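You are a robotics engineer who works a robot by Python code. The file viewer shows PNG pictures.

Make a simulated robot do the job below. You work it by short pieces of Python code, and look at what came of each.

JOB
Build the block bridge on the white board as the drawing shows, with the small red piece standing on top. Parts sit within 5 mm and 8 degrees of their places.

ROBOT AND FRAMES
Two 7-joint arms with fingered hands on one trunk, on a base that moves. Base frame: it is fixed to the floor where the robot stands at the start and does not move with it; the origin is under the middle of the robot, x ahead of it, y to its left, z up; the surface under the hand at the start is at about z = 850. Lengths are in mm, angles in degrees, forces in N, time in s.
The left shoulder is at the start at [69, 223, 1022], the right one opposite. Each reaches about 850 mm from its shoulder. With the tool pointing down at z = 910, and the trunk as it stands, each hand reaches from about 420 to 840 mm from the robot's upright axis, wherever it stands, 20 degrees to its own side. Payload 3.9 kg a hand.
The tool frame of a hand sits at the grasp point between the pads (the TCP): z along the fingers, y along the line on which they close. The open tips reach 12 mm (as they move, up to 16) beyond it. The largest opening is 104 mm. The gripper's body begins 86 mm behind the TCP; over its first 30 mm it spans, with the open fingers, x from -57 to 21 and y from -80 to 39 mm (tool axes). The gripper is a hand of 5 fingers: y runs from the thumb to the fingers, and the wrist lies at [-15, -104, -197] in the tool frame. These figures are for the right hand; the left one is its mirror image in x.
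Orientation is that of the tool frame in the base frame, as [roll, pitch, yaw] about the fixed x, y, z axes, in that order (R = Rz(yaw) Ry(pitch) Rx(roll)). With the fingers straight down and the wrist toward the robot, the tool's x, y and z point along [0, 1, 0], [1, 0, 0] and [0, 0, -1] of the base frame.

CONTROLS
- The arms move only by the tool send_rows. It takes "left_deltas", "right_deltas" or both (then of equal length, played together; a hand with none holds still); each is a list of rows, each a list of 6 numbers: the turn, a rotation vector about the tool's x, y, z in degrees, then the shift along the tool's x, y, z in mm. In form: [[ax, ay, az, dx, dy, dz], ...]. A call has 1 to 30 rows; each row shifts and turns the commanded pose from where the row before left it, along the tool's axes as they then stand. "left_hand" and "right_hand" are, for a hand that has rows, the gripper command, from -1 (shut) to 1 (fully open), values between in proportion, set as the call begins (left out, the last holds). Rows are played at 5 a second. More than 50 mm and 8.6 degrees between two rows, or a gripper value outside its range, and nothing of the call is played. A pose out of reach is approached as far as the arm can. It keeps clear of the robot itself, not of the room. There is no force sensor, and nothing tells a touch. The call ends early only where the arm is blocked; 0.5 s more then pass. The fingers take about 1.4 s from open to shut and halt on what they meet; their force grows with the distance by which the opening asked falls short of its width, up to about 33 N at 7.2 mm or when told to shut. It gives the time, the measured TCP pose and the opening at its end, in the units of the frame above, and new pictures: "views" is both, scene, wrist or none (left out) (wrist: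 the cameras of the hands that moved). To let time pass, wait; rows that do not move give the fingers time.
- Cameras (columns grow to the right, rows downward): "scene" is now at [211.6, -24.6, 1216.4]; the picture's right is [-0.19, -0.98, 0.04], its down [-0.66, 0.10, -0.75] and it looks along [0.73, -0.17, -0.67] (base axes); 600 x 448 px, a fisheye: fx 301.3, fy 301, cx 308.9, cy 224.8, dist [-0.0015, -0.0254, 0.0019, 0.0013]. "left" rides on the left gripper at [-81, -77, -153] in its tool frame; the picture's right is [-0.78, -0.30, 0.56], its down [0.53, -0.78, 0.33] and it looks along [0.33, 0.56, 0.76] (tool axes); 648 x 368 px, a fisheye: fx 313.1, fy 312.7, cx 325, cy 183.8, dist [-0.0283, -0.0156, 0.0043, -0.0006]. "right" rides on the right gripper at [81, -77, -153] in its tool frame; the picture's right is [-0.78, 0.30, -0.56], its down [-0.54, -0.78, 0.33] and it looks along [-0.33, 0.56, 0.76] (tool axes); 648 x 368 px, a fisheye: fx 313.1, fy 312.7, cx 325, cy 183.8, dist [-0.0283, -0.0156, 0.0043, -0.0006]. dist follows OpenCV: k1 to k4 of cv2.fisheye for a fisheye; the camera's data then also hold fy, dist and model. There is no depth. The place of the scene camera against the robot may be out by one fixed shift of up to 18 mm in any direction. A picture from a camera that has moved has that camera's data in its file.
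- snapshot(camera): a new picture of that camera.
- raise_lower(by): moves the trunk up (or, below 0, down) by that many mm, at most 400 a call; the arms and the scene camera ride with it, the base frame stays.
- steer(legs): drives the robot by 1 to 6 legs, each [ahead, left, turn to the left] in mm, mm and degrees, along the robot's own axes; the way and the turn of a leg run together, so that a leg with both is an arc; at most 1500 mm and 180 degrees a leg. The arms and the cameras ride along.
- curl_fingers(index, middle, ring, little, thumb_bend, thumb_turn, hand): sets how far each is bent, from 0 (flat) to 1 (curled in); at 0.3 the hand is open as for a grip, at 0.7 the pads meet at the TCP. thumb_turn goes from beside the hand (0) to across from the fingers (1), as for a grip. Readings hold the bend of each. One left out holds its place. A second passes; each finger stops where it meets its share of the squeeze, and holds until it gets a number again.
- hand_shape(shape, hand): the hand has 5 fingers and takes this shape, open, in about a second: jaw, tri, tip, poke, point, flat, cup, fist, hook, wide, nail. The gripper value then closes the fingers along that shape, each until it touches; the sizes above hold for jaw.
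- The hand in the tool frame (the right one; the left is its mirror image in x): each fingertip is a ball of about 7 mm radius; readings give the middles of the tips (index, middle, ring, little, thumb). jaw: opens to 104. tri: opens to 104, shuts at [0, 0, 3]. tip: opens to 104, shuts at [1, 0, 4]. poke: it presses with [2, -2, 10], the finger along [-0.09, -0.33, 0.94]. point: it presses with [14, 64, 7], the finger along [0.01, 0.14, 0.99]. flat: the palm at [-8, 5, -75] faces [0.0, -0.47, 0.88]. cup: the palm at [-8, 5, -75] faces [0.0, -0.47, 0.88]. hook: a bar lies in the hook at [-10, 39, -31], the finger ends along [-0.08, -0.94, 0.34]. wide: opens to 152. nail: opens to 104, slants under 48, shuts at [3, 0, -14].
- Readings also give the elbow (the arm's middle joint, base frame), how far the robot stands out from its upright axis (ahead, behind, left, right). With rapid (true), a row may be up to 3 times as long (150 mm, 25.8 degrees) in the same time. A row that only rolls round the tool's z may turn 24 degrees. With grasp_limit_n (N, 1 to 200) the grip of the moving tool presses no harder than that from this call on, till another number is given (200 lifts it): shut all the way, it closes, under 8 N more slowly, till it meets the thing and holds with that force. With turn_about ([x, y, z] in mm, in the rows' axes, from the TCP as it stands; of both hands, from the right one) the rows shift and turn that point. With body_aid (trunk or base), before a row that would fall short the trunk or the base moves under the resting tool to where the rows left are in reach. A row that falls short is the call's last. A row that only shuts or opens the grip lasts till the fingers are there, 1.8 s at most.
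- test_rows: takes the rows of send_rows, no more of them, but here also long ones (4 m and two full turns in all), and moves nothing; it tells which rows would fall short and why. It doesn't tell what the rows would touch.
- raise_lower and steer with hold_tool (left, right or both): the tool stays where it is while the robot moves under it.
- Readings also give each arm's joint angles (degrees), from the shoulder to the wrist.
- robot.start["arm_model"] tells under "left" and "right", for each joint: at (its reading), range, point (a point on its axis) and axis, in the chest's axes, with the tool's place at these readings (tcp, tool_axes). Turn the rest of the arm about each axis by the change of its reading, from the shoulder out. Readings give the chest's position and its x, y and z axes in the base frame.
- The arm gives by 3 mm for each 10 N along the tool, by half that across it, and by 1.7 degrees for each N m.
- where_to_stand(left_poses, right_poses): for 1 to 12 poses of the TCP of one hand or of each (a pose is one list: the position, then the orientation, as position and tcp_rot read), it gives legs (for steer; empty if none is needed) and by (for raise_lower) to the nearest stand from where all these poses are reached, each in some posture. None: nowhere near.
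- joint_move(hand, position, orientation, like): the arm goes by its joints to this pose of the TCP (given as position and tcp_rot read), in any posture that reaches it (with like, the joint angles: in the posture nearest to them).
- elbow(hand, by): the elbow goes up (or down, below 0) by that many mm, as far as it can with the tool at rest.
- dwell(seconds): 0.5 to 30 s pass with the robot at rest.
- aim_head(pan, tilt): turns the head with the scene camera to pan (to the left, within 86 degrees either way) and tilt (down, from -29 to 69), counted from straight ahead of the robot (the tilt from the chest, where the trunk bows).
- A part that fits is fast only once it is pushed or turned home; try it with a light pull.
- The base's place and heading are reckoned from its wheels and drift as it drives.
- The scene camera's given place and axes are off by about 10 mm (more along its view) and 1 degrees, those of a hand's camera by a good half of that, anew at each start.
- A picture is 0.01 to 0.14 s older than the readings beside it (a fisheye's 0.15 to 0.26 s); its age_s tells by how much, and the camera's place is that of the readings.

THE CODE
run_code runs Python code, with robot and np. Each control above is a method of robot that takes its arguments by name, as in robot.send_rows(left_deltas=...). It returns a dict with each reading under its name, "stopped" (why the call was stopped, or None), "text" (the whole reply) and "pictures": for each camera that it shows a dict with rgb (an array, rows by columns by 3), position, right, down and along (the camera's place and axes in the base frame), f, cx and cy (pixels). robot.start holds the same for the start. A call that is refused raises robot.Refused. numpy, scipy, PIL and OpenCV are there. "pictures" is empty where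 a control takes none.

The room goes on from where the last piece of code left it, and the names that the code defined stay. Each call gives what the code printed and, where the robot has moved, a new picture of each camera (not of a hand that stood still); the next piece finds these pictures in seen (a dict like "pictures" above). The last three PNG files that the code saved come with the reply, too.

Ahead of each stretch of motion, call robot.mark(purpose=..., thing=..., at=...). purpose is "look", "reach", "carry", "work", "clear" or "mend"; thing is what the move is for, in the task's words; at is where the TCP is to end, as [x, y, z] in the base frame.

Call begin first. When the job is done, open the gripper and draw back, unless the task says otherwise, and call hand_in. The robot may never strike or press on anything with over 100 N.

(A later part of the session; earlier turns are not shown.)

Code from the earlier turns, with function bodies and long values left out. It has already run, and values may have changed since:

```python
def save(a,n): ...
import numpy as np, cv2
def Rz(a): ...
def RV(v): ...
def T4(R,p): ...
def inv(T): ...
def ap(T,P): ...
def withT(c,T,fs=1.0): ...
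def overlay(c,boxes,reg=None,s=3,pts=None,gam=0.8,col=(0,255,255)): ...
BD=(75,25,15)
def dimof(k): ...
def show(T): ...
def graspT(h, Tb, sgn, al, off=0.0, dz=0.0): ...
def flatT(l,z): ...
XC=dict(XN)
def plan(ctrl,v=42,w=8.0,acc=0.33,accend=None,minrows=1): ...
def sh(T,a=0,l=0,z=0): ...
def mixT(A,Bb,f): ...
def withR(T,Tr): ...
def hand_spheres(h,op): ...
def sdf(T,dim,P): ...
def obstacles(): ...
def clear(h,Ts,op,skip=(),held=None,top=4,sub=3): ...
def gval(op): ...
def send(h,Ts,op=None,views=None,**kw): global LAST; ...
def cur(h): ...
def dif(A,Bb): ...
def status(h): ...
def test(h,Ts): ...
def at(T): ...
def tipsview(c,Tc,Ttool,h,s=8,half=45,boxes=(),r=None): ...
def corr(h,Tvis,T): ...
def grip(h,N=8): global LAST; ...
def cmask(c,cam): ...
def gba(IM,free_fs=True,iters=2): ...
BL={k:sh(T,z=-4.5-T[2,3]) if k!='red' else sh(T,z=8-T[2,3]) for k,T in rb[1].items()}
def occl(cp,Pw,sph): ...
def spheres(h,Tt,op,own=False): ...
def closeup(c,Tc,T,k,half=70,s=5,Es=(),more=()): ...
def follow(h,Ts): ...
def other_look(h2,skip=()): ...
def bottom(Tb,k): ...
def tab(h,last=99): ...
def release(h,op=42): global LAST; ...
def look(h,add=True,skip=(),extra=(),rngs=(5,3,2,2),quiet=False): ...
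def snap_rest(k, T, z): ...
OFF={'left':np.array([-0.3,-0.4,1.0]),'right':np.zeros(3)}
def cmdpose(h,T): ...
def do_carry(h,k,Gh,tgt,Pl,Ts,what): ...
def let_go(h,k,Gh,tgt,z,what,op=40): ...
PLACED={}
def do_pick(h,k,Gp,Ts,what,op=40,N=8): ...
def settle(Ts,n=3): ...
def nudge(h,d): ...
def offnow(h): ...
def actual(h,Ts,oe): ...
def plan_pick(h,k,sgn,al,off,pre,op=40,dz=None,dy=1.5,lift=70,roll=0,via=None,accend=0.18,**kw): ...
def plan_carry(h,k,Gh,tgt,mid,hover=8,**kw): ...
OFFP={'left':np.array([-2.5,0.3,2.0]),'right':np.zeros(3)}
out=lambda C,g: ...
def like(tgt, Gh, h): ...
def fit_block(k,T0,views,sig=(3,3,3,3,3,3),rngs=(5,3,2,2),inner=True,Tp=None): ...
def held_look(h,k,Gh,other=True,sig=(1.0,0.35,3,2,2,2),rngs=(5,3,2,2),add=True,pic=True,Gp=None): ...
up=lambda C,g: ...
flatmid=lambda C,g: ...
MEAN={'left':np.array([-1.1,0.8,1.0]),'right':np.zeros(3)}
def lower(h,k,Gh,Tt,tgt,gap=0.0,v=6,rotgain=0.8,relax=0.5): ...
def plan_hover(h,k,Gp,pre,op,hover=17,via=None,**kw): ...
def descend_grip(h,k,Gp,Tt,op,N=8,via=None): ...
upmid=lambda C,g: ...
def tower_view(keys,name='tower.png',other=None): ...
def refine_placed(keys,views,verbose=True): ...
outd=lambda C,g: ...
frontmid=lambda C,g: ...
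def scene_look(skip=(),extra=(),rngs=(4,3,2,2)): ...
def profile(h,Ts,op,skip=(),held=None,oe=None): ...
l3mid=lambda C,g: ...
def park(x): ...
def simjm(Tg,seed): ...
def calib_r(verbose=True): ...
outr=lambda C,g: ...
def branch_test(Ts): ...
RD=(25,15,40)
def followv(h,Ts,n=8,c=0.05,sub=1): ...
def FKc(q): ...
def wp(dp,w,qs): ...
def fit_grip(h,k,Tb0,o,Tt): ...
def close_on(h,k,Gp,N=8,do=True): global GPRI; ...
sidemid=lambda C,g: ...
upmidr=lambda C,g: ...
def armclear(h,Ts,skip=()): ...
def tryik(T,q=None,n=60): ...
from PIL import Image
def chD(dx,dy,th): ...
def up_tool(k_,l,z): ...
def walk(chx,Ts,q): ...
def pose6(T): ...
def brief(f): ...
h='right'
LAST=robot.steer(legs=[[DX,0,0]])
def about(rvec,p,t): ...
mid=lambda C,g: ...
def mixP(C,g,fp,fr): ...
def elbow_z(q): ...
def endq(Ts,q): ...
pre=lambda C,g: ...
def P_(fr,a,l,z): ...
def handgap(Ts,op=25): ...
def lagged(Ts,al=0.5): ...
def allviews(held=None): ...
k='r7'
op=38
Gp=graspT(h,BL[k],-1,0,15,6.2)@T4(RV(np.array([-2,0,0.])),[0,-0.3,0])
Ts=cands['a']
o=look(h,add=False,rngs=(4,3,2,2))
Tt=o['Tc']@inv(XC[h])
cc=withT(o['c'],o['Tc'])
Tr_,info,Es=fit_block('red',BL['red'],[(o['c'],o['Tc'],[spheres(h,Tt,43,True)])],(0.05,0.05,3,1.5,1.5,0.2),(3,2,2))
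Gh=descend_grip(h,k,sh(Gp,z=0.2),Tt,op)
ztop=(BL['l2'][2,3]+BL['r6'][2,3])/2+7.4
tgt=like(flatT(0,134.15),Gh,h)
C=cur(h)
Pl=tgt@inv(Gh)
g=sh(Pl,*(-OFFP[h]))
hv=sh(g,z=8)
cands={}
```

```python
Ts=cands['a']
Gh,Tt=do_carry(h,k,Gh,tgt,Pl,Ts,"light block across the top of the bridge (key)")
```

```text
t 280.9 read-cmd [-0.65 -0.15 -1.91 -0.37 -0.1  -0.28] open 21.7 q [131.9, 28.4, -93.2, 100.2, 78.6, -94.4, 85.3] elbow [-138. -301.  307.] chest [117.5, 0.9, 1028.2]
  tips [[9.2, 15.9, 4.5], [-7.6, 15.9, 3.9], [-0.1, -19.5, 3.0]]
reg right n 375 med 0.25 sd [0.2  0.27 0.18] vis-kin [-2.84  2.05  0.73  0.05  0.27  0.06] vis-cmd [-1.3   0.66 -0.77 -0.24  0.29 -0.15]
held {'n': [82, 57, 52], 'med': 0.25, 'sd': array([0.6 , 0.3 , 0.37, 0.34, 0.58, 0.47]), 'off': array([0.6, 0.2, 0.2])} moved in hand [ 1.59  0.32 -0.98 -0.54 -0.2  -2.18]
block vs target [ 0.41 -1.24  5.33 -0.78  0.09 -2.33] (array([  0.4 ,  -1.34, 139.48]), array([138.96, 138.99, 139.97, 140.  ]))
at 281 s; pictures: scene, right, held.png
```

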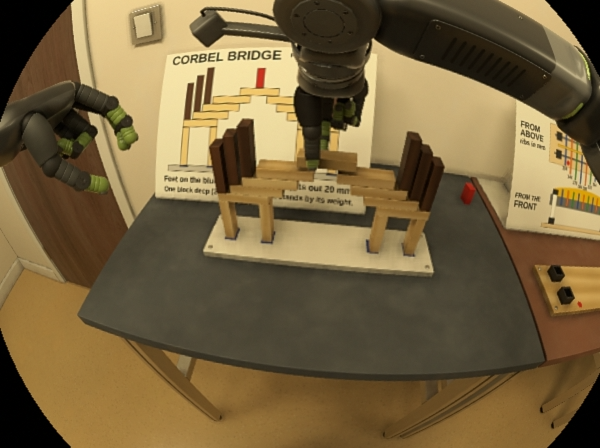

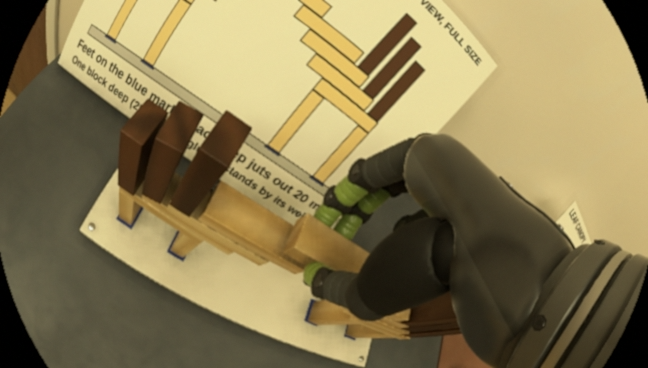

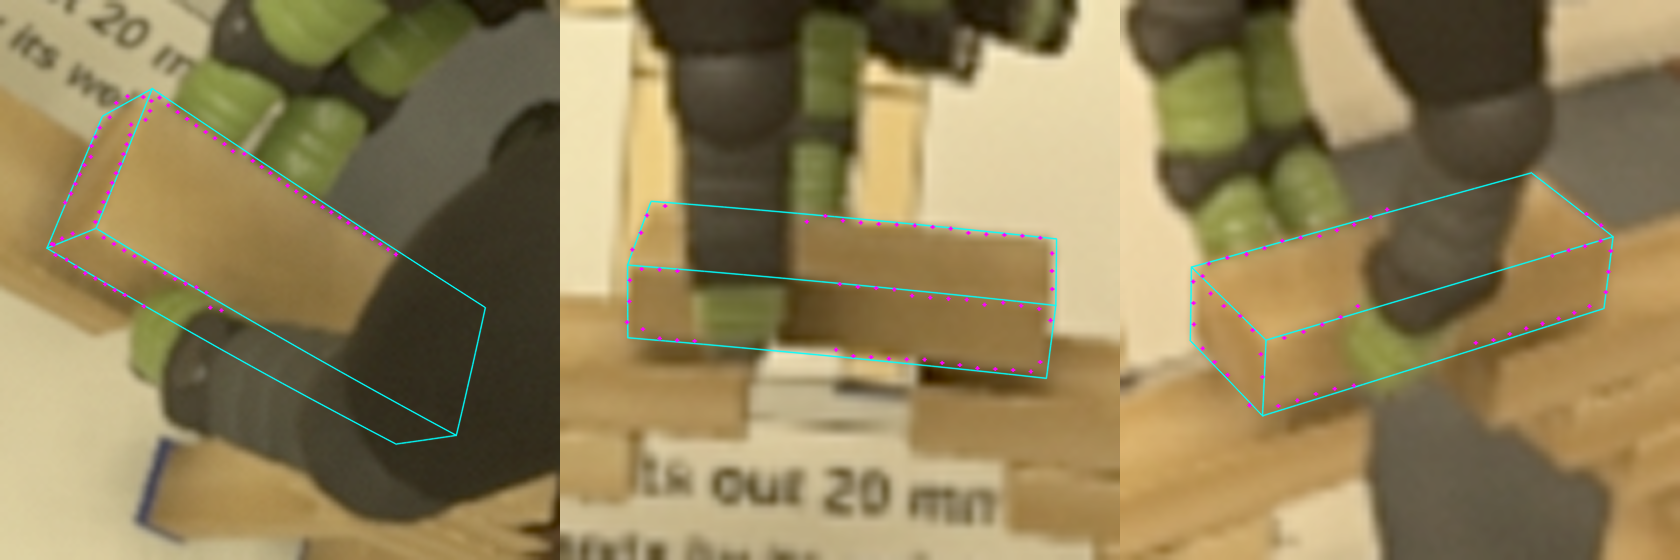

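```python
MEAN['right']=np.array([-0.5,1.5,0.5])
Gh,Tt=lower(h,k,Gh,Tt,tgt,gap=0.7,relax=0.4,v=4,rotgain=0.85)
```

```text
t 282.3 read-cmd [ 0.95  0.14 -0.56 -0.32  0.27 -0.07] open 20.4 q [131.3, 29.3, -92.6, 101.0, 78.4, -92.9, 84.0] elbow [-141. -306.  301.] chest [117.5, 0.9, 1028.2]
  tips [[9.2, 15.9, 4.5], [-10.0, 15.6, 4.1], [-0.1, -19.5, 3.0]]
reg right n 399 med 0.23 sd [0.15 0.22 0.17] vis-kin [-3.97  0.22  0.3   0.03  0.21  0.2 ] vis-cmd [-0.43  0.08  0.3  -0.19  0.56 -0.11]
held {'n': [74, 57, 49], 'med': 0.24, 'sd': array([0.67, 0.31, 0.39, 0.36, 0.62, 0.51]), 'off': array([0.1, 0.1, 0.1])} moved in hand [-0.82  0.02 -0.21  0.47 -0.02  0.81]
block vs target [-0.29 -0.89  1.55  0.4   0.26  0.5 ] (array([ -0.33,  -0.84, 135.7 ]), array([135.39, 135.5 , 135.9 , 136.02]))
at 282 s; pictures: scene, held.png
```

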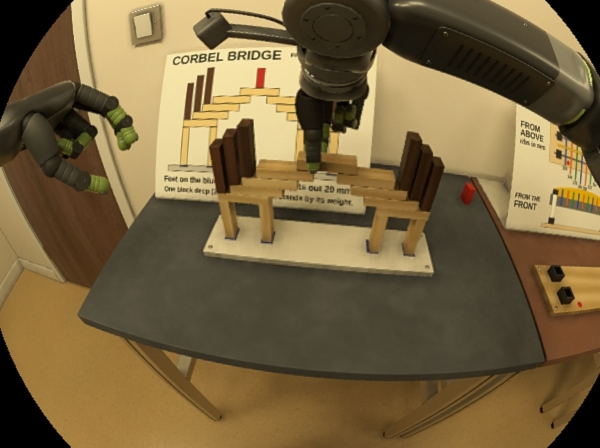

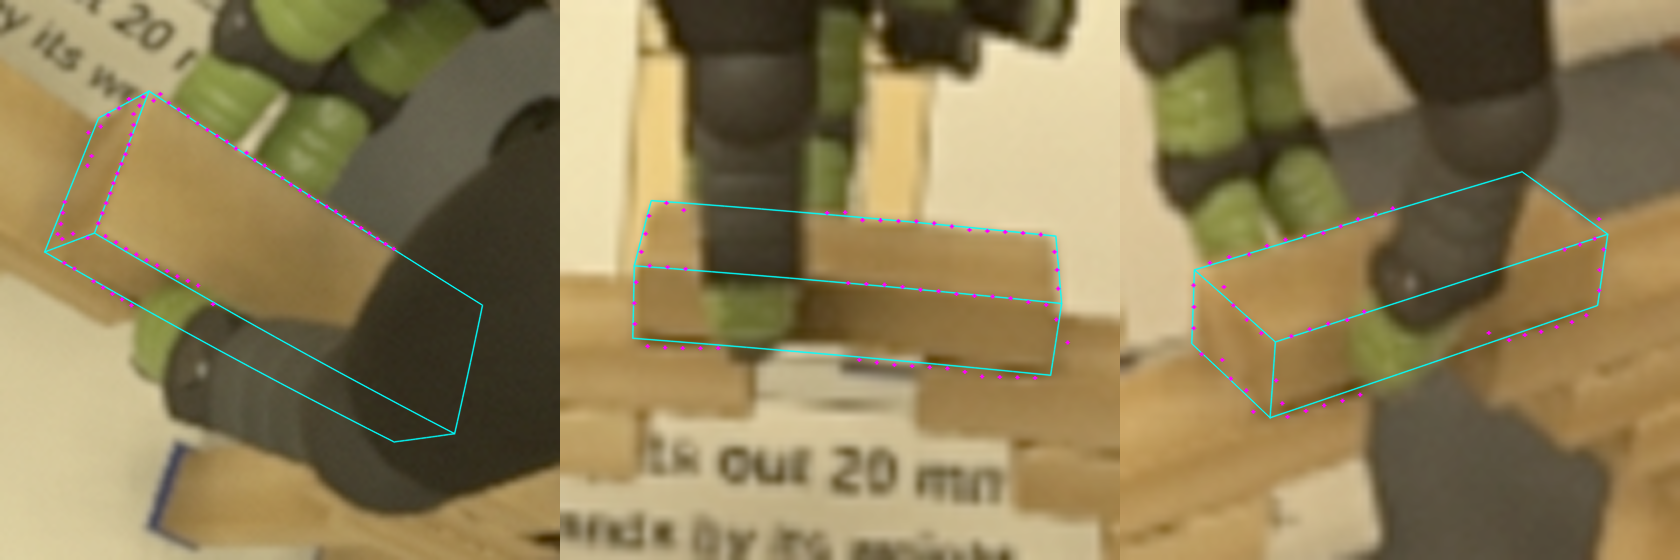

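```python
C=cur(h); g=sh(C,z=-1.1,l=0.6,a=0.1)
send(h,settle([C,mixT(C,g,.6),g])); status(h)
o,Tt,Tb=held_look(h,k,Gh); print('block vs target',dif(tgt,Tb),bottom(Tb,k)); Gh=inv(Tt)@Tb
```

```text
t 283.4 read-cmd [ 1.74 -1.04  0.84 -0.32  0.27 -0.07] open 20.4 q [131.2, 29.3, -92.7, 100.8, 78.3, -92.9, 83.9] elbow [-139. -305.  303.] chest [117.5, 0.9, 1028.2]
  tips [[9.2, 15.9, 4.5], [-10.0, 15.6, 4.1], [-0.1, -19.5, 3.0]]
reg right n 401 med 0.24 sd [0.15 0.22 0.18] vis-kin [-2.48 -0.11  1.14  0.    0.12  0.1 ] vis-cmd [ 0.43 -0.43  1.29 -0.18  0.51 -0.11]
held {'n': [77, 57, 51], 'med': 0.27, 'sd': array([0.63, 0.3 , 0.4 , 0.36, 0.61, 0.5 ]), 'off': array([0.3, 0.1, 0.1])} moved in hand [ 0.62 -0.3  -0.44 -0.08 -0.29 -0.34]
block vs target [ 1.29 -1.1   1.    0.33 -0.07  0.16] (array([  1.3 ,  -1.06, 135.15]), array([134.91, 134.94, 135.35, 135.38]))
at 283 s; pictures: scene, held.png
```

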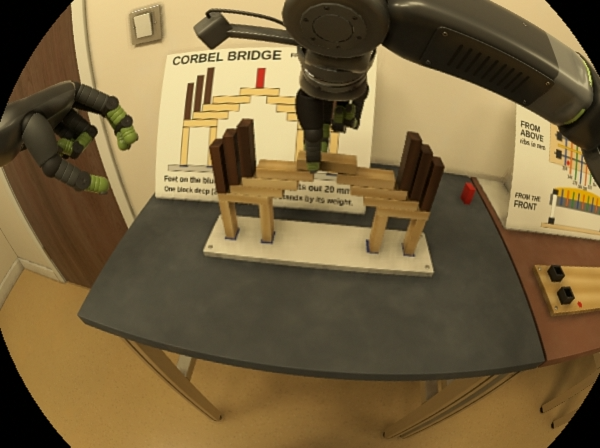

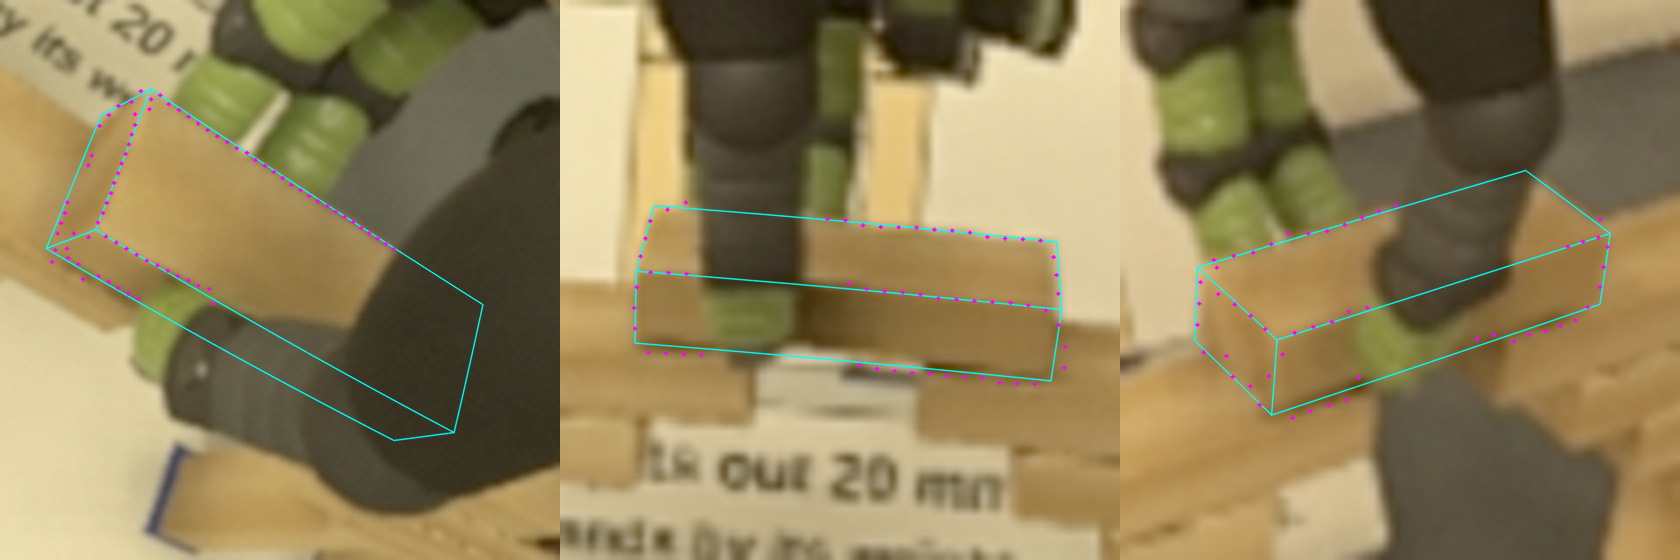

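```python
C=cur(h); g=sh(C,z=-0.65,a=-0.5,l=0.3)
send(h,[C,g,g]); status(h)
let_go(h,k,Gh,tgt,134.2,"light block across the top (key)",op=42)
views=allviews(); refine_placed(list(PLACED),views); tower_view(list(PLACED))
```

```text
t 284.1 read-cmd [ 1.42  0.09  0.69 -0.32  0.27 -0.07] open 20.4 q [131.2, 29.2, -92.6, 100.9, 78.3, -93.0, 84.1] elbow [-139. -305.  303.] chest [117.5, 0.9, 1028.2]
  tips [[9.2, 15.9, 4.5], [-10.0, 15.6, 4.1], [-0.1, -19.5, 3.0]]
t 285.8 read-cmd [ 1.39  0.19  0.49 -0.32  0.27 -0.07] open 41.1 q [131.2, 29.1, -92.6, 100.9, 78.3, -93.0, 84.1] elbow [-137. -301.  299.] chest [117.5, 0.9, 1028.2]
  tips [[8.9, 28.3, 3.9], [-9.5, 28.0, 4.5], [-0.3, -29.2, 3.1]]
reg right n 405 med 0.24 sd [0.15 0.23 0.18] vis-kin [-3.23  0.35 -0.16  0.12  0.22  0.06] vis-cmd [-0.36  0.52  1.62 -0.21  0.52 -0.11]
held {'n': [78, 53, 35], 'med': 0.14, 'sd': array([0.58, 0.31, 0.39, 0.36, 0.6 , 0.5 ]), 'off': array([0.1, 0.1, 0.1])} moved in hand [ 0.16  0.27 -1.01 -0.06 -0.59  0.48]
FREE block vs target [ 0.16  0.41 -0.33  0.24 -0.66  0.64] (array([  0.25,   0.44, 133.83]), array([133.53, 133.82, 133.83, 134.12]))
l5 [14, 41, 42] 0.16 shift [-0.28  0.21 -0.05  0.    0.   -0.19] vs place [ 0.77  0.16 -0.29 -0.    0.    0.16]
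l4 [18, 40, 40] 0.16 shift [-0.21 -0.07 -0.06 -0.   -0.   -0.29] vs place [ 0.13  0.55 -0.19  0.   -0.    1.54]
l1 [23, 15, 17] 0.14 shift [-0.1  -0.13  0.    0.    0.    0.44] vs place [ 0.15 -0.26 -0.43  0.    0.   -0.58]
l6 [12, 36, 37] 0.56 shift [-0.57 -0.29 -0.19 -0.    0.    1.43] vs place [-1.58 -0.73 -1.09 -0.    0.01  1.01]
l3 [13, 32, 30] 0.26 shift [ 0.6   0.22  0.12  0.    0.   -0.93] vs place [-0.57 -0.13  0.07  0.    0.   -1.87]
d1 [115, 69, 65] 0.13 shift [ 0.24  0.03 -0.11  0.01 -0.   -0.6 ] vs place [-1.67 -0.53 -0.    0.1  -0.01 -0.31]
d2 [125, 49, 68] 0.2 shift [ 0.21  0.1  -0.08  0.02 -0.    0.58] vs place [-0.8   0.96 -0.36  0.03 -0.    6.09]
d3 [89, 46, 77] 0.14 shift [ 0.21  0.07 -0.13 -0.   -0.01  0.2 ] vs place [-0.77  0.1  -0.5   0.01 -0.04 -0.33]
l2 [97, 54, 45] 0.17 shift [ 0.11  0.2   0.01  0.   -0.01 -0.17] vs place [-0.46 -0.5   0.2   0.01 -0.05  0.67]
r4 [9, 37, 44] 0.22 shift [-0.19  0.01 -0.07 -0.    0.    0.81] vs place [-1.01 -1.96 -0.25 -0.01  0.01  1.57]
r2 [34, 31] 0.23 shift [ 0.03 -0.2  -0.    0.   -0.   -0.06] vs place [ 0.32  0.95  0.01  0.01 -0.01  0.48]
r5 [24, 17] 0.16 shift [-0.09  0.23  0.04 -0.    0.    0.14] vs place [-0.92 -0.17  0.08 -0.    0.    0.13]
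r1 [38, 21] 0.24 shift [-0.12  0.32 -0.    0.    0.   -0.28] vs place [-1.05  1.12  0.27  0.    0.01 -1.05]
r3 [34, 21] 0.21 shift [ 0.01  0.06  0.    0.   -0.   -0.41] vs place [-0.27  0.53  0.45  0.   -0.    0.44]
d4 [66, 60] 0.1 shift [-0.58 -0.06 -0.03  0.   -0.   -0.28] vs place [ 0.65 -2.03 -0.1   0.01 -0.01 -0.03]
d5 [44, 22] 0.06 shift [ 0.04 -0.04 -0.01 -0.    0.   -0.28] vs place [ 0.52  0.02 -0.11 -0.01 -0.01  0.08]
d6 [44, 33] 0.07 shift [ 0.03 -0.04  0.03 -0.    0.   -0.28] vs place [-0.24  0.58 -0.03  0.    0.   -0.68]
r6 [47, 29] 0.15 shift [-0.04  0.44  0.06 -0.   -0.   -0.08] vs place [ 0.2  -0.22 -0.02 -0.   -0.   -0.92]
r7 [76, 55, 37] 0.14 shift [-0.31  0.06 -0.06 -0.   -0.01 -0.15] vs place [-0.15  0.47 -0.01 -0.   -0.01  0.49]
at 286 s; pictures: scene, right, held.png, tower.png
```

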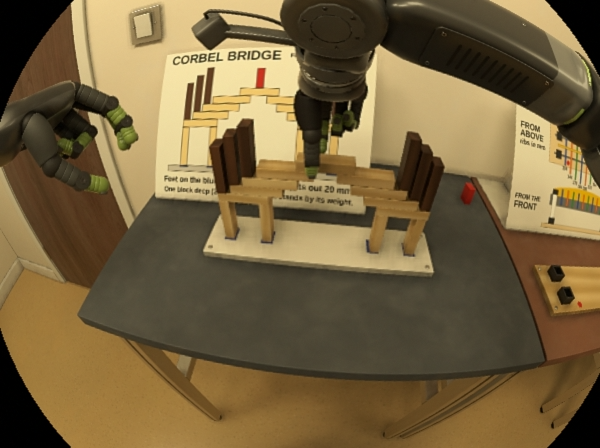

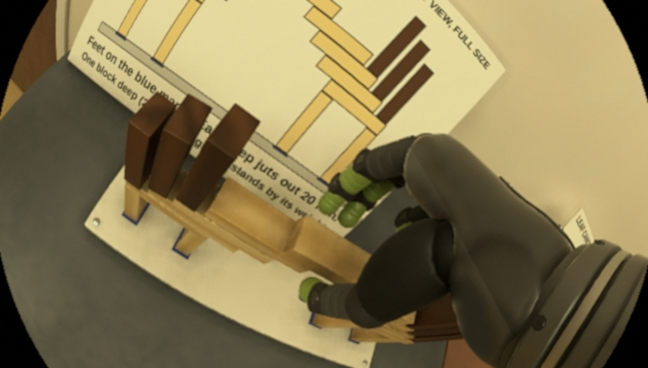

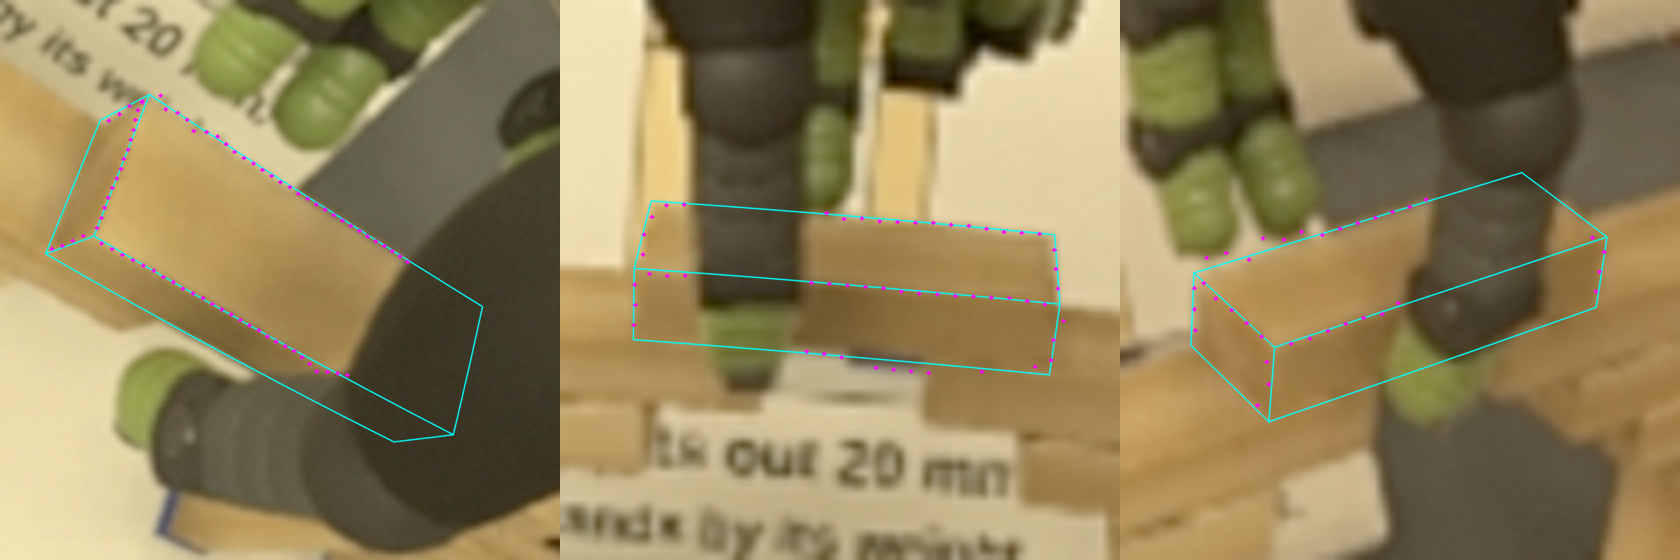

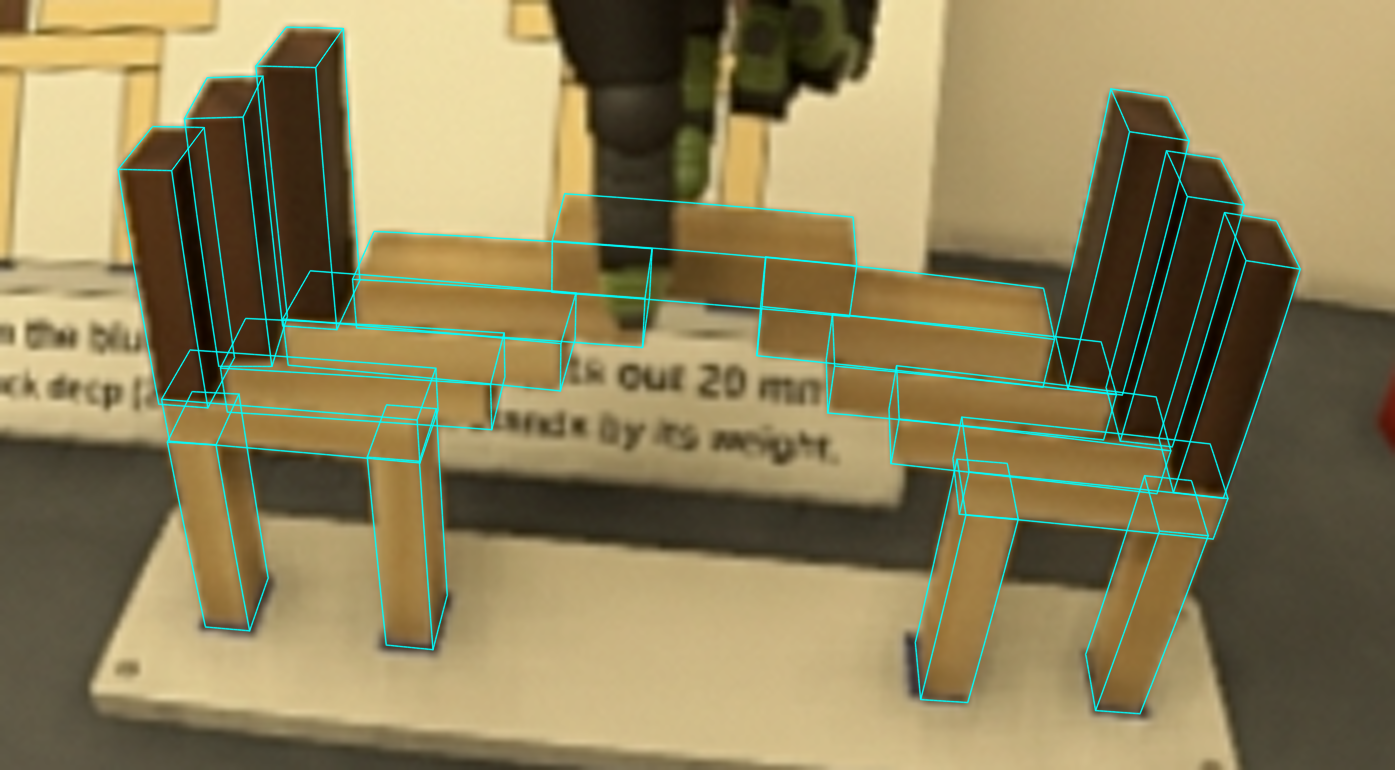

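```python
k='red'; op=41; OFF['right']=np.array([-0.4,0.5,1.3])
Tred=BL['red']@T4(Rz(90),[0,0,0])
for al in (0,6,10):
    Gp=graspT(h,Tred,1,al,0.4,7)@T4(np.eye(3),[0,1.2,0]); print(al,show(Gp),[(a,b,c_) for a,b,c_,_ in clear(h,[sh(Gp,z=50),Gp],op,top=5,sub=8)])
Gp=graspT(h,Tred,1,7,0.5,7)@T4(np.eye(3),[0,1.2,0])
g=sh(Gp,*(-OFF[h])); C=cur(h)
m_=[sh(C,z=32),sh(C,z=62,a=22,l=-6),P_(.25,95,-70,222),P_(.7,150,-225,180),sh(g,z=90,a=-3,l=14),sh(g,z=50,l=2),sh(g,z=28)]
Ts=plan([C]+m_+[g],acc=0.27,accend=0.18)
print(len(Ts)-1,follow(h,Ts)[::2]); profile(h,Ts,op,oe=OFF[h]); profile(h,lagged(Ts),op,oe=OFF[h]); armclear(h,Ts)
print(clear(h,actual(h,Ts,OFF[h])[3:],op,top=7)); print(test(h,Ts))
```

```text
0 [ 175.9 -306.7   15.   180.     0.    96. ] [(5.8, 'red', 'thumb'), (14.6, 'sign2', 'body'), (16.5, 'table', 'idx'), (62.0, 'wall', 'mid'), (77.5, 'd6', 'cam')]
6 [ 175.9 -306.7   15.  -180.     6.    96. ] [(5.8, 'red', 'thumb'), (15.7, 'table', 'idx'), (25.7, 'sign2', 'body'), (62.4, 'd6', 'cam'), (62.4, 'wall', 'mid')]
10 [ 175.9 -306.7   15.   180.    10.    96. ] [(5.8, 'red', 'thumb'), (15.2, 'table', 'idx'), (33.3, 'sign2', 'body'), (53.8, 'd6', 'cam'), (62.7, 'wall', 'mid')]
17 (array([114.,  62., -99.,  81.,  71., -64.,  31.]), array([-190., -461.,  192.]))
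['6r7', '7r7', '17r7', '38r7', '53r7', '52d4', '47d4', '59d4', '79d5', '98d6', '88wall', '76sign2', '50sign2', '35sign2', '17red', '6red', '6red', '6red']
['6r7', '6r7', '9r7', '21r7', '37r7', '48r7', '45d4', '42d4', '55d4', '76d5', '94d6', '89wall', '79wall', '57sign2', '42red', '21red', '8red', '6red', '6red', '6red', '6red']
 forearm [(91, 'sign2', 17), (117, 'd4', 0), (119, 'jig', 17)] joint margin 23
[(5.8, 'red', 'thumb', 0.88), (15.6, 'table', 'idx', 1.0), (27.7, 'sign2', 'body', 1.0), (37.8, 'r7', 'thumb', 0.0), (46.1, 'd4', 'thumb', 0.19), (53.0, 'l2', 'thumb', 0.0), (56.6, 'r6', 'thumb', 0.0)]
every row is in reach
at 286 s; pictures: scene
```

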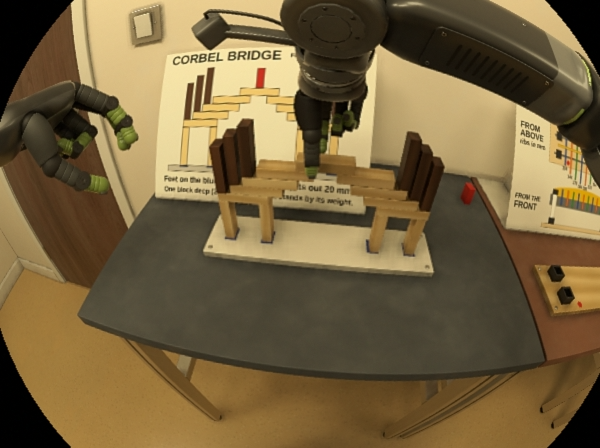

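```python
op=45
robot.mark(purpose="reach",thing="small red piece",at=at(Gp))
send(h,settle(Ts),op=op); status(h)
o=look(h,add=False,rngs=(4,3,2,2),skip=['red']); Tt=o['Tc']@inv(XC[h]); print('tool vs grasp',dif(Gp,Tt))
Tb,info,Es=fit_block('red',BL['red'],[(o['c'],o['Tc'],[spheres(h,Tt,op,True)])],(0.05,0.05,3,3,3,0.3),(6,4,2,2)); print(info,dif(BL['red'],Tb),'in hand',show(inv(Tt)@Tb))
save(closeup(o['c'],o['Tc'],Tb,k,70,5,Es),'grip.png')
```

```text
t 290.6 read-cmd [ 1.27 -0.32  2.12 -0.21  0.08 -0.43] open 43.7 q [114.6, 62.3, -98.7, 81.2, 70.9, -64.4, 31.1] elbow [-191. -460.  196.] chest [116.3, 0.6, 1030.3]
  tips [[9.6, 29.7, 4.6], [-9.1, 30.4, 4.0], [-0.4, -30.3, 3.2]]
reg right n 0 med 9.00 sd [31.62 31.62 31.62] vis-kin [ 0.  0. -0. -0.  0. -0.] vis-cmd [ 2.19 -0.99  1.18 -0.01  0.18 -0.32]
tool vs grasp [ 2.59 -1.49 -0.12 -0.01  0.18 -0.31]
{'n': [104], 'med': 0.29, 'sd': array([0.05, 0.05, 0.76, 0.21, 0.27, 0.28]), 'off': array([0.])} [ 2.68 -0.06 -0.49 -0.01 -0.01  0.94] in hand [   1.8   -0.9    7.2 -173.     0.3   88.8]
at 291 s; pictures: scene, right, grip.png
```

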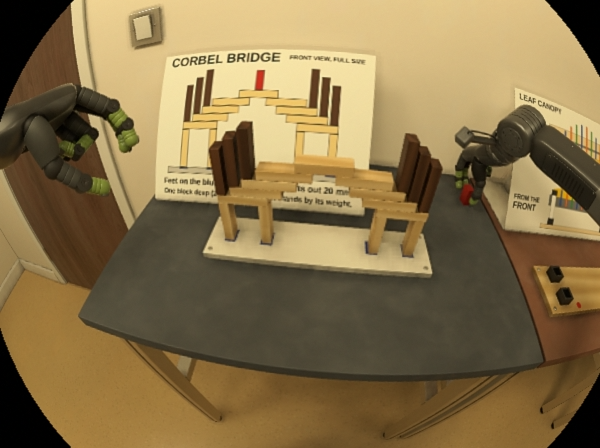

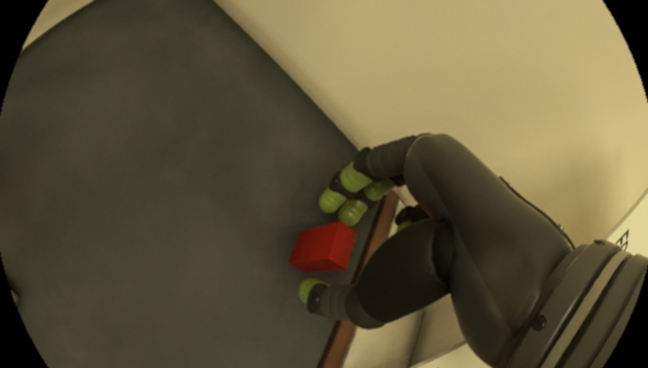

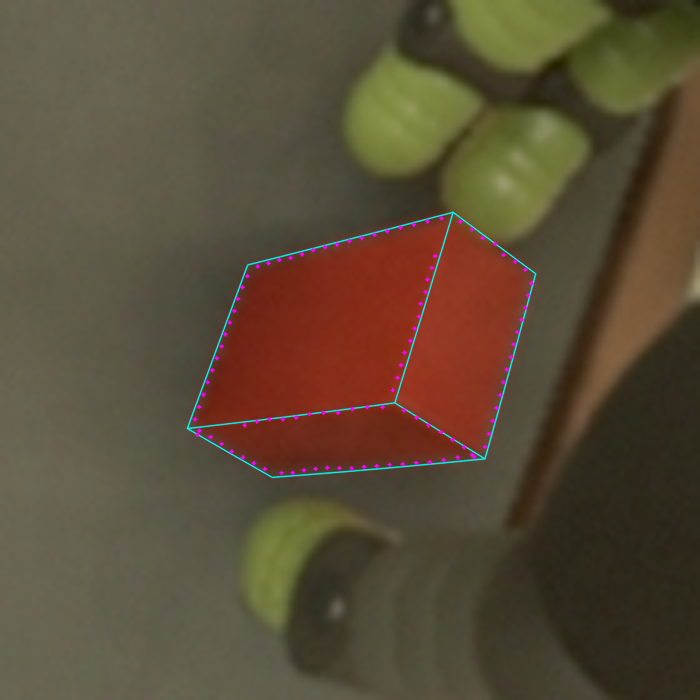

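```python
brief(grip)
C=cur(h); g=C@T4(np.eye(3),[1.3,0.5,0])
send(h,[C,g]); 
grip(h,8); status(h)
o=look(h,add=False,rngs=(4,3,2,2),skip=['red']); Tt=o['Tc']@inv(XC[h]); print('tool vs grasp',dif(Gp,Tt))
Tb2,info,Es=fit_block('red',sh(Tb,a=-0.5),[(o['c'],o['Tc'],[spheres(h,Tt,25,True)])],(2,2,4,3,3,0.4),(6,4,2,2)); Gh=inv(Tt)@Tb2
print(info,dif(Tb,Tb2),'in hand',show(Gh),'tips on piece',ap(inv(Gh),np.array(LAST[h+'_fingertips'])[[0,1,4]]).round(1).tolist())
save(closeup(o['c'],o['Tc'],Tb2,k,70,5,Es),'grip.png')
```

```text
grip robot send_rows () build_m h '_deltas' + 0 build_l 6 * build_l h '_hand' + -1 build_m dict_me 'grasp_limit_n' N build_m dict_me () =>LAST; LAST return_ 

t 292.8 read-cmd [ 1.03  0.14  1.28 -0.21  0.08 -0.43] open 17.7 q [114.5, 62.2, -98.7, 81.4, 70.8, -64.5, 31.4] elbow [-188. -459.  195.] chest [116.3, 0.5, 1030.3]
  tips [[8.1, 10.5, 2.4], [-9.5, 16.8, 4.1], [1.1, -17.4, 2.9]]
reg right n 0 med 9.00 sd [31.62 31.62 31.62] vis-kin [ 0.  0. -0.  0. -0. -0.] vis-cmd [ 2.15  0.82  0.56  0.02  0.26 -0.29]
tool vs grasp [ 2.91  1.65 -0.9   0.02  0.26 -0.29]
{'n': [71], 'med': 0.22, 'sd': array([0.36, 0.69, 0.82, 0.32, 0.25, 0.37]), 'off': array([0.])} [  2.01  -0.77  -0.29  -0.74   0.27 -12.81] in hand [  -2.3    0.4    7.2 -173.9   -1.4  101.5] tips on piece [[7.7, 12.7, 3.7], [17.5, -3.4, 3.9], [-18.2, 0.2, 3.9]]
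at 293 s; pictures: scene, right, grip.png
```

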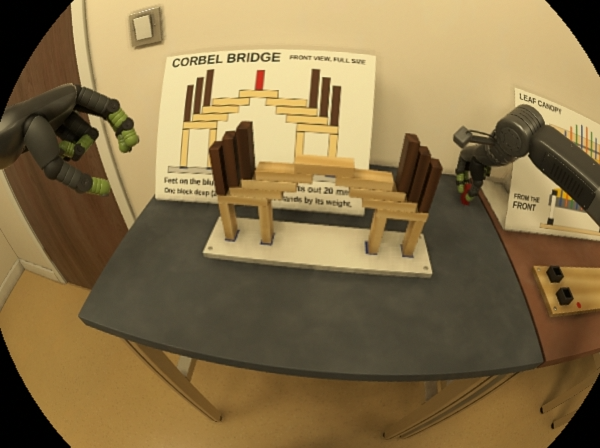

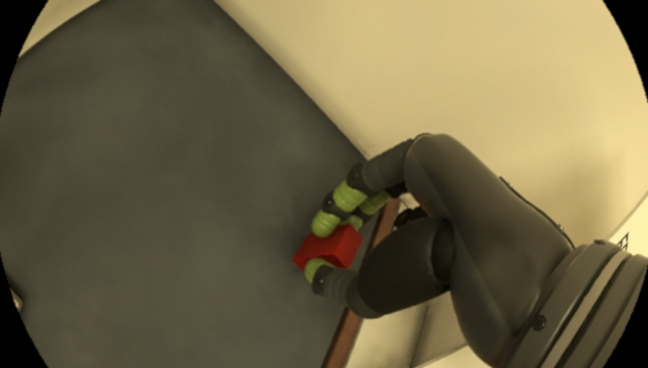

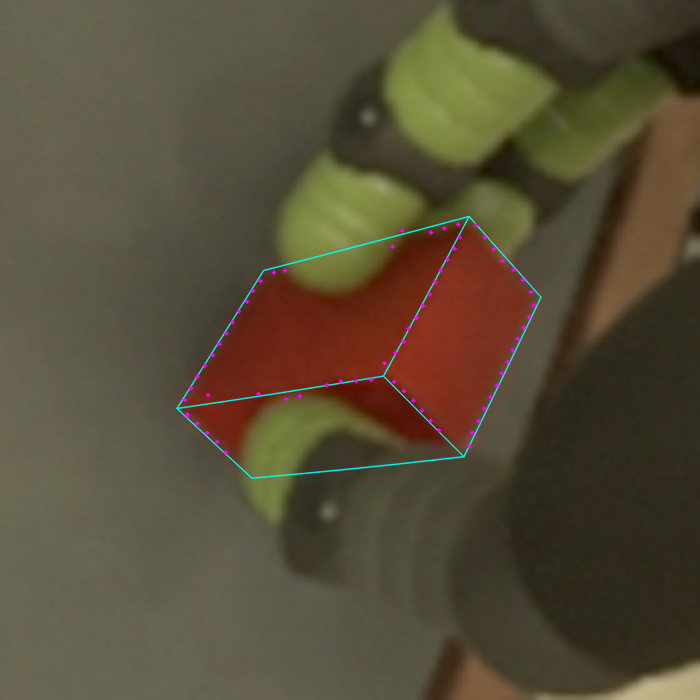

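```python
print(LAST['right_bend'])
robot.mark(purpose="mend",thing="small red piece (free the index finger, hold by thumb and middle finger)",at=at(Gp))
LAST=robot.curl_fingers(hand='right',index=0.53,middle=0.7,thumb_bend=0.7)
print(LAST['stopped'],LAST['right_bend'],LAST['right_shape']); status(h)
o=look(h,add=False,rngs=(4,3,2,2),skip=['red']); Tt=o['Tc']@inv(XC[h])
Tb3,info,Es=fit_block('red',Tb2,[(o['c'],o['Tc'],[spheres(h,Tt,32,True)])],(2,2,4,3,3,0.4),(6,4,2,2)); Gh=inv(Tt)@Tb3
print(info,dif(Tb2,Tb3),'in hand',show(Gh),'tips on piece',ap(inv(Gh),np.array(LAST[h+'_fingertips'])[[0,1,4]]).round(1).tolist())
save(closeup(o['c'],o['Tc'],Tb3,k,70,5,Es),'grip.png')
```

```text
[0.68, 0.62, 0.98, 0.99, 0.62, 1.0]
None [0.64, 0.6, 1.0, 1.0, 0.68, 1.0] fingers
t 293.7 read-cmd [ 1.86 -0.25  2.18 -0.21  0.08 -0.43] open 21.1 q [114.6, 62.1, -98.7, 81.3, 70.8, -64.5, 31.4] elbow [-188. -459.  195.] chest [116.0, 0.8, 1030.3]
  tips [[8.1, 16.5, 3.0], [-10.8, 17.1, 6.8], [-1.9, -18.0, 4.9]]
reg right n 0 med 9.00 sd [31.62 31.62 31.62] vis-kin [ 0.  0. -0. -0.  0.  0.] vis-cmd [ 1.    1.52  1.22 -0.06  0.25 -0.4 ]
{'n': [71], 'med': 0.19, 'sd': array([0.38, 0.75, 0.76, 0.33, 0.27, 0.39]), 'off': array([0.])} [-1.85 -0.94 -0.28 -0.44 -0.58  4.41] in hand [  -3.7   -0.5    8.3 -174.1   -0.3   97.1] tips on piece [[15.4, 14.3, 4.0], [18.3, -4.7, 2.1], [-17.6, -0.0, 3.4]]
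at 294 s; pictures: scene, right, grip.png
```

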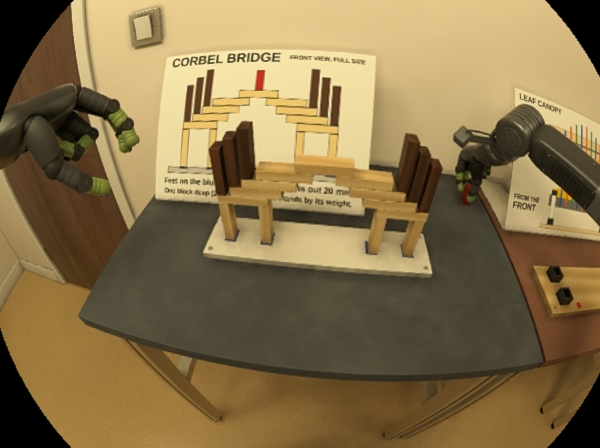

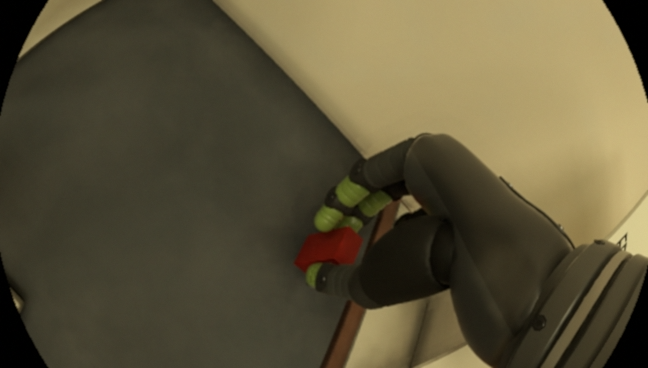

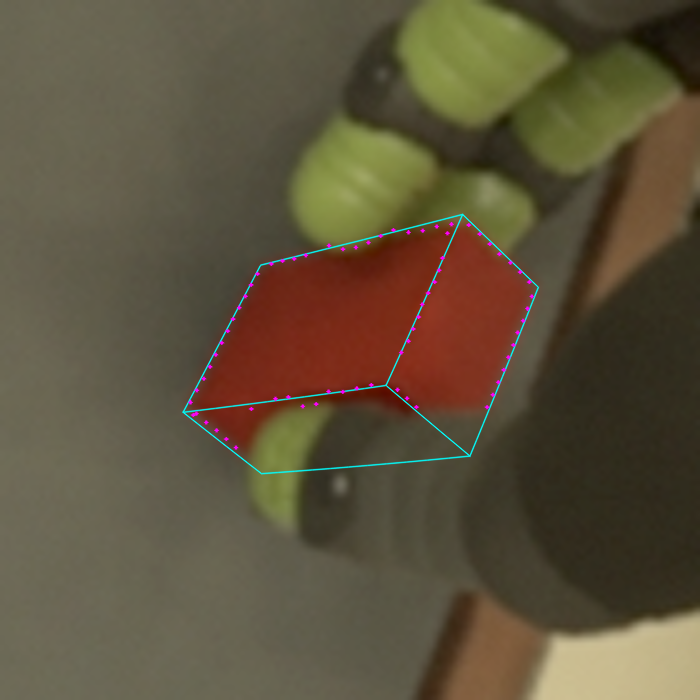

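```python
print(LAST['text'])
c=robot.snapshot(camera='right')['pictures']['right']
Image.fromarray(c['rgb'][130:330,240:480]).resize((1200,1000),Image.LANCZOS).save('rc.png')
c2=robot.snapshot(camera='scene')['pictures']['scene']
Image.fromarray(c2['rgb'][140:220,430:510]).resize((800,800),Image.LANCZOS).save('sc.png')
```

```text
time_s: 293.7
left_position: [555.7, 121.5, 1077.5]
left_tcp_rot: [158.2, 30.1, 62.8]
left_opening: 43.2
left_shape: tri
left_bend: [0.54, 0.54, 0.95, 0.96, 0.53, 1.0]
left_fingertips: [[-8.7, 27.8, 4.2], [8.7, 27.9, 3.6], [24.7, -7.3, -55.8], [36.6, -8.5, -62.1], [0.5, -29.5, 3.5]]
left_joint angles: [105.6, 62.7, -57.7, 122.4, 89.7, -58.7, 56.6]
left_elbow: [317.3, 506.0, 1043.7]
right_position: [717.3, -451.9, 878.1]
right_tcp_rot: [-179.9, 7.2, 80.0]
right_opening: 21.1
right_shape: fingers
right_bend: [0.64, 0.6, 1.0, 1.0, 0.68, 1.0]
right_fingertips: [[8.1, 16.5, 3.0], [-10.8, 17.1, 6.8], [-24.7, -7.1, -62.5], [-36.0, -6.7, -67.9], [-1.9, -18.0, 4.9]]
right_joint angles: [114.6, 62.1, -98.7, 81.3, 70.8, -64.5, 31.4]
right_elbow: [322.7, -500.9, 1057.2]
trunk travel left (down, up): [-150.0, 242.0]
robot x, y, heading: [83.2, -4.3, 0.2]
stands out: [683.0, 432.0, 581.0, 568.0]
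chest position: [116.0, 0.8, 1030.3]
chest axes: [[0.9784, 0.0016, -0.2066], [-0.0016, 1.0, 0.0003], [0.2066, 0.0, 0.9784]]
head pan, tilt: [-11.3, 30.0]
at 294 s; pictures: rc.png, sc.png
```

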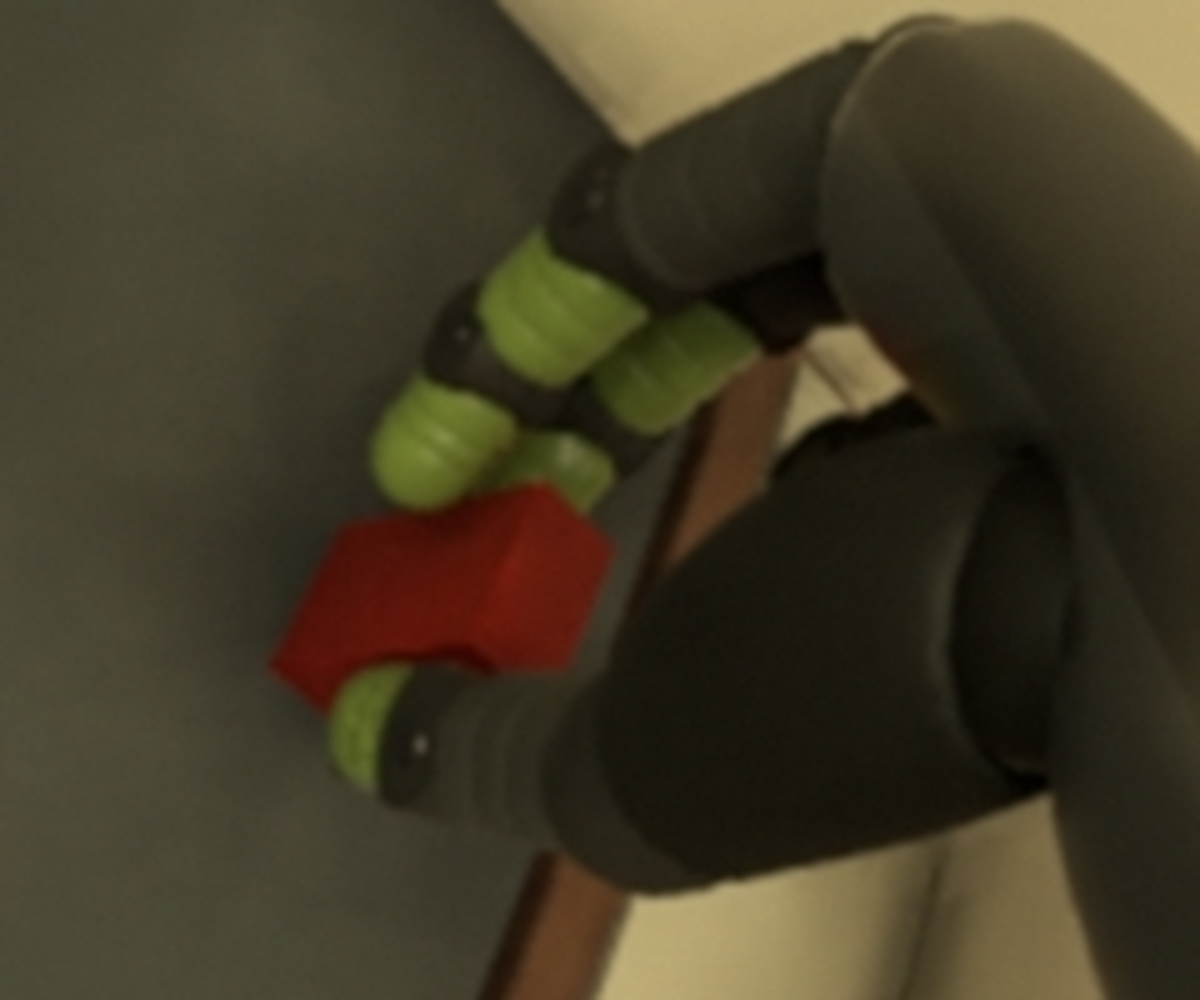

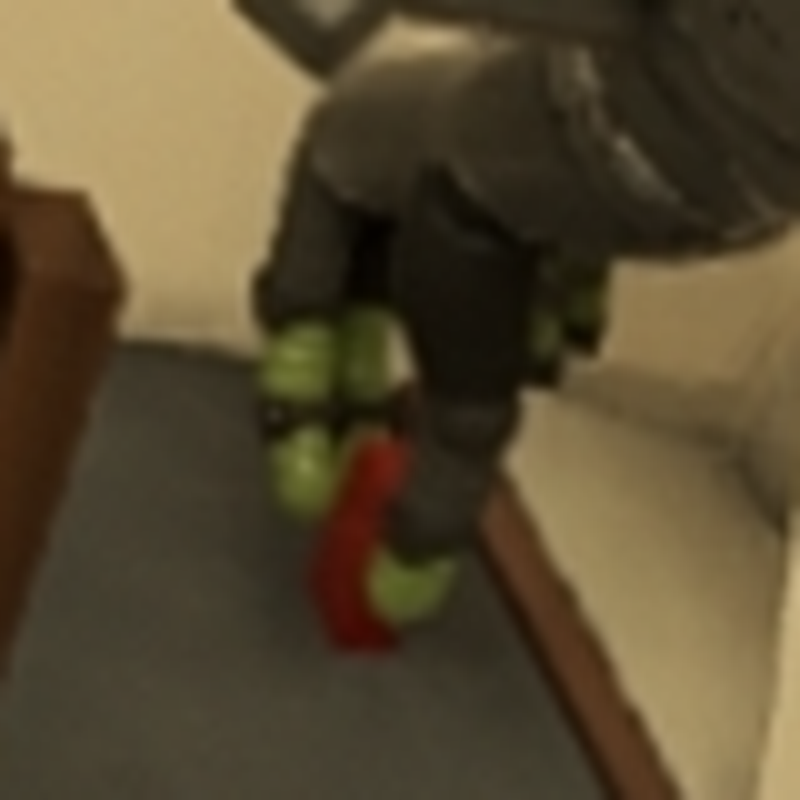

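```python
C=cur(h); Tt_a=Tt.copy(); G_a=Gh.copy()
# want the piece at tool x=-5, y=-0.8, turned 13.5 deg in the hand
Gw=T4(RV(np.array([0,0,1.])*0)@Gh[:3,:3],Gh[:3,3])
Pw=Tt@Gh; up=np.array([0,0,1.])
Tw=about([0,0,6.0],Pw[:3,3],[0,0,0])@Tt; Gw=inv(Tw)@Pw
Tw=Tw@T4(np.eye(3),[Gw[0,3]+4.8,Gw[1,3]+0.8,0]); print('wanted in hand',show(inv(Tw)@Pw),'move',dif(Tt,Tw))
g=corr(h,Tt,Tw)
send(h,settle([C,C,C,C,mixT(C,g,.35),mixT(C,g,.8),g]),op=40); status(h); print(LAST['right_bend'],LAST['right_shape'])
o=look(h,add=False,rngs=(4,3,2,2),skip=['red']); Tt=o['Tc']@inv(XC[h])
Tb4,info,Es=fit_block('red',Tb3,[(o['c'],o['Tc'],[spheres(h,Tt,40,True)])],(0.3,0.3,4,3,3,0.4),(6,4,2,2)); Gh=inv(Tt)@Tb4
print(info,dif(Tb3,Tb4),'in hand',show(Gh),'tips on piece',ap(inv(Gh),np.array(LAST[h+'_fingertips'])[[0,1,4]]).round(1).tolist())
save(closeup(o['c'],o['Tc'],Tb4,k,70,5,Es),'grip.png')
```

```text
wanted in hand [  -4.8   -0.8    8.3 -174.2   -1.   103. ] move [-0.4   1.09 -0.13  0.   -0.    6.  ]
t 296.7 read-cmd [ 2.54 -0.85  1.82 -0.15  0.38 -0.37] open 40.7 q [113.9, 62.9, -97.6, 80.5, 74.4, -62.3, 23.4] elbow [-193. -467.  192.] chest [116.2, 0.5, 1030.3]
  tips [[8.7, 27.5, 3.6], [-9.0, 27.9, 4.1], [-0.5, -28.0, 3.0]]
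[0.54, 0.54, 0.95, 0.96, 0.54, 1.0] tri
reg right n 0 med 9.00 sd [31.62 31.62 31.62] vis-kin [ 0.  0. -0. -0. -0.  0.] vis-cmd [ 2.72 -0.14  1.2  -0.07  0.41 -0.54]
{'n': [94], 'med': 0.15, 'sd': array([0.22, 0.25, 0.64, 0.28, 0.21, 0.34]), 'off': array([0.])} [ 2.   -2.07 -0.14  0.13 -0.11 -1.97] in hand [  -5.2   -0.6    8.5 -174.1   -1.   104.9] tips on piece [[23.5, 21.1, 3.2], [28.4, 4.2, 4.5], [-27.8, -1.9, 5.3]]
at 297 s; pictures: scene, right, grip.png
```

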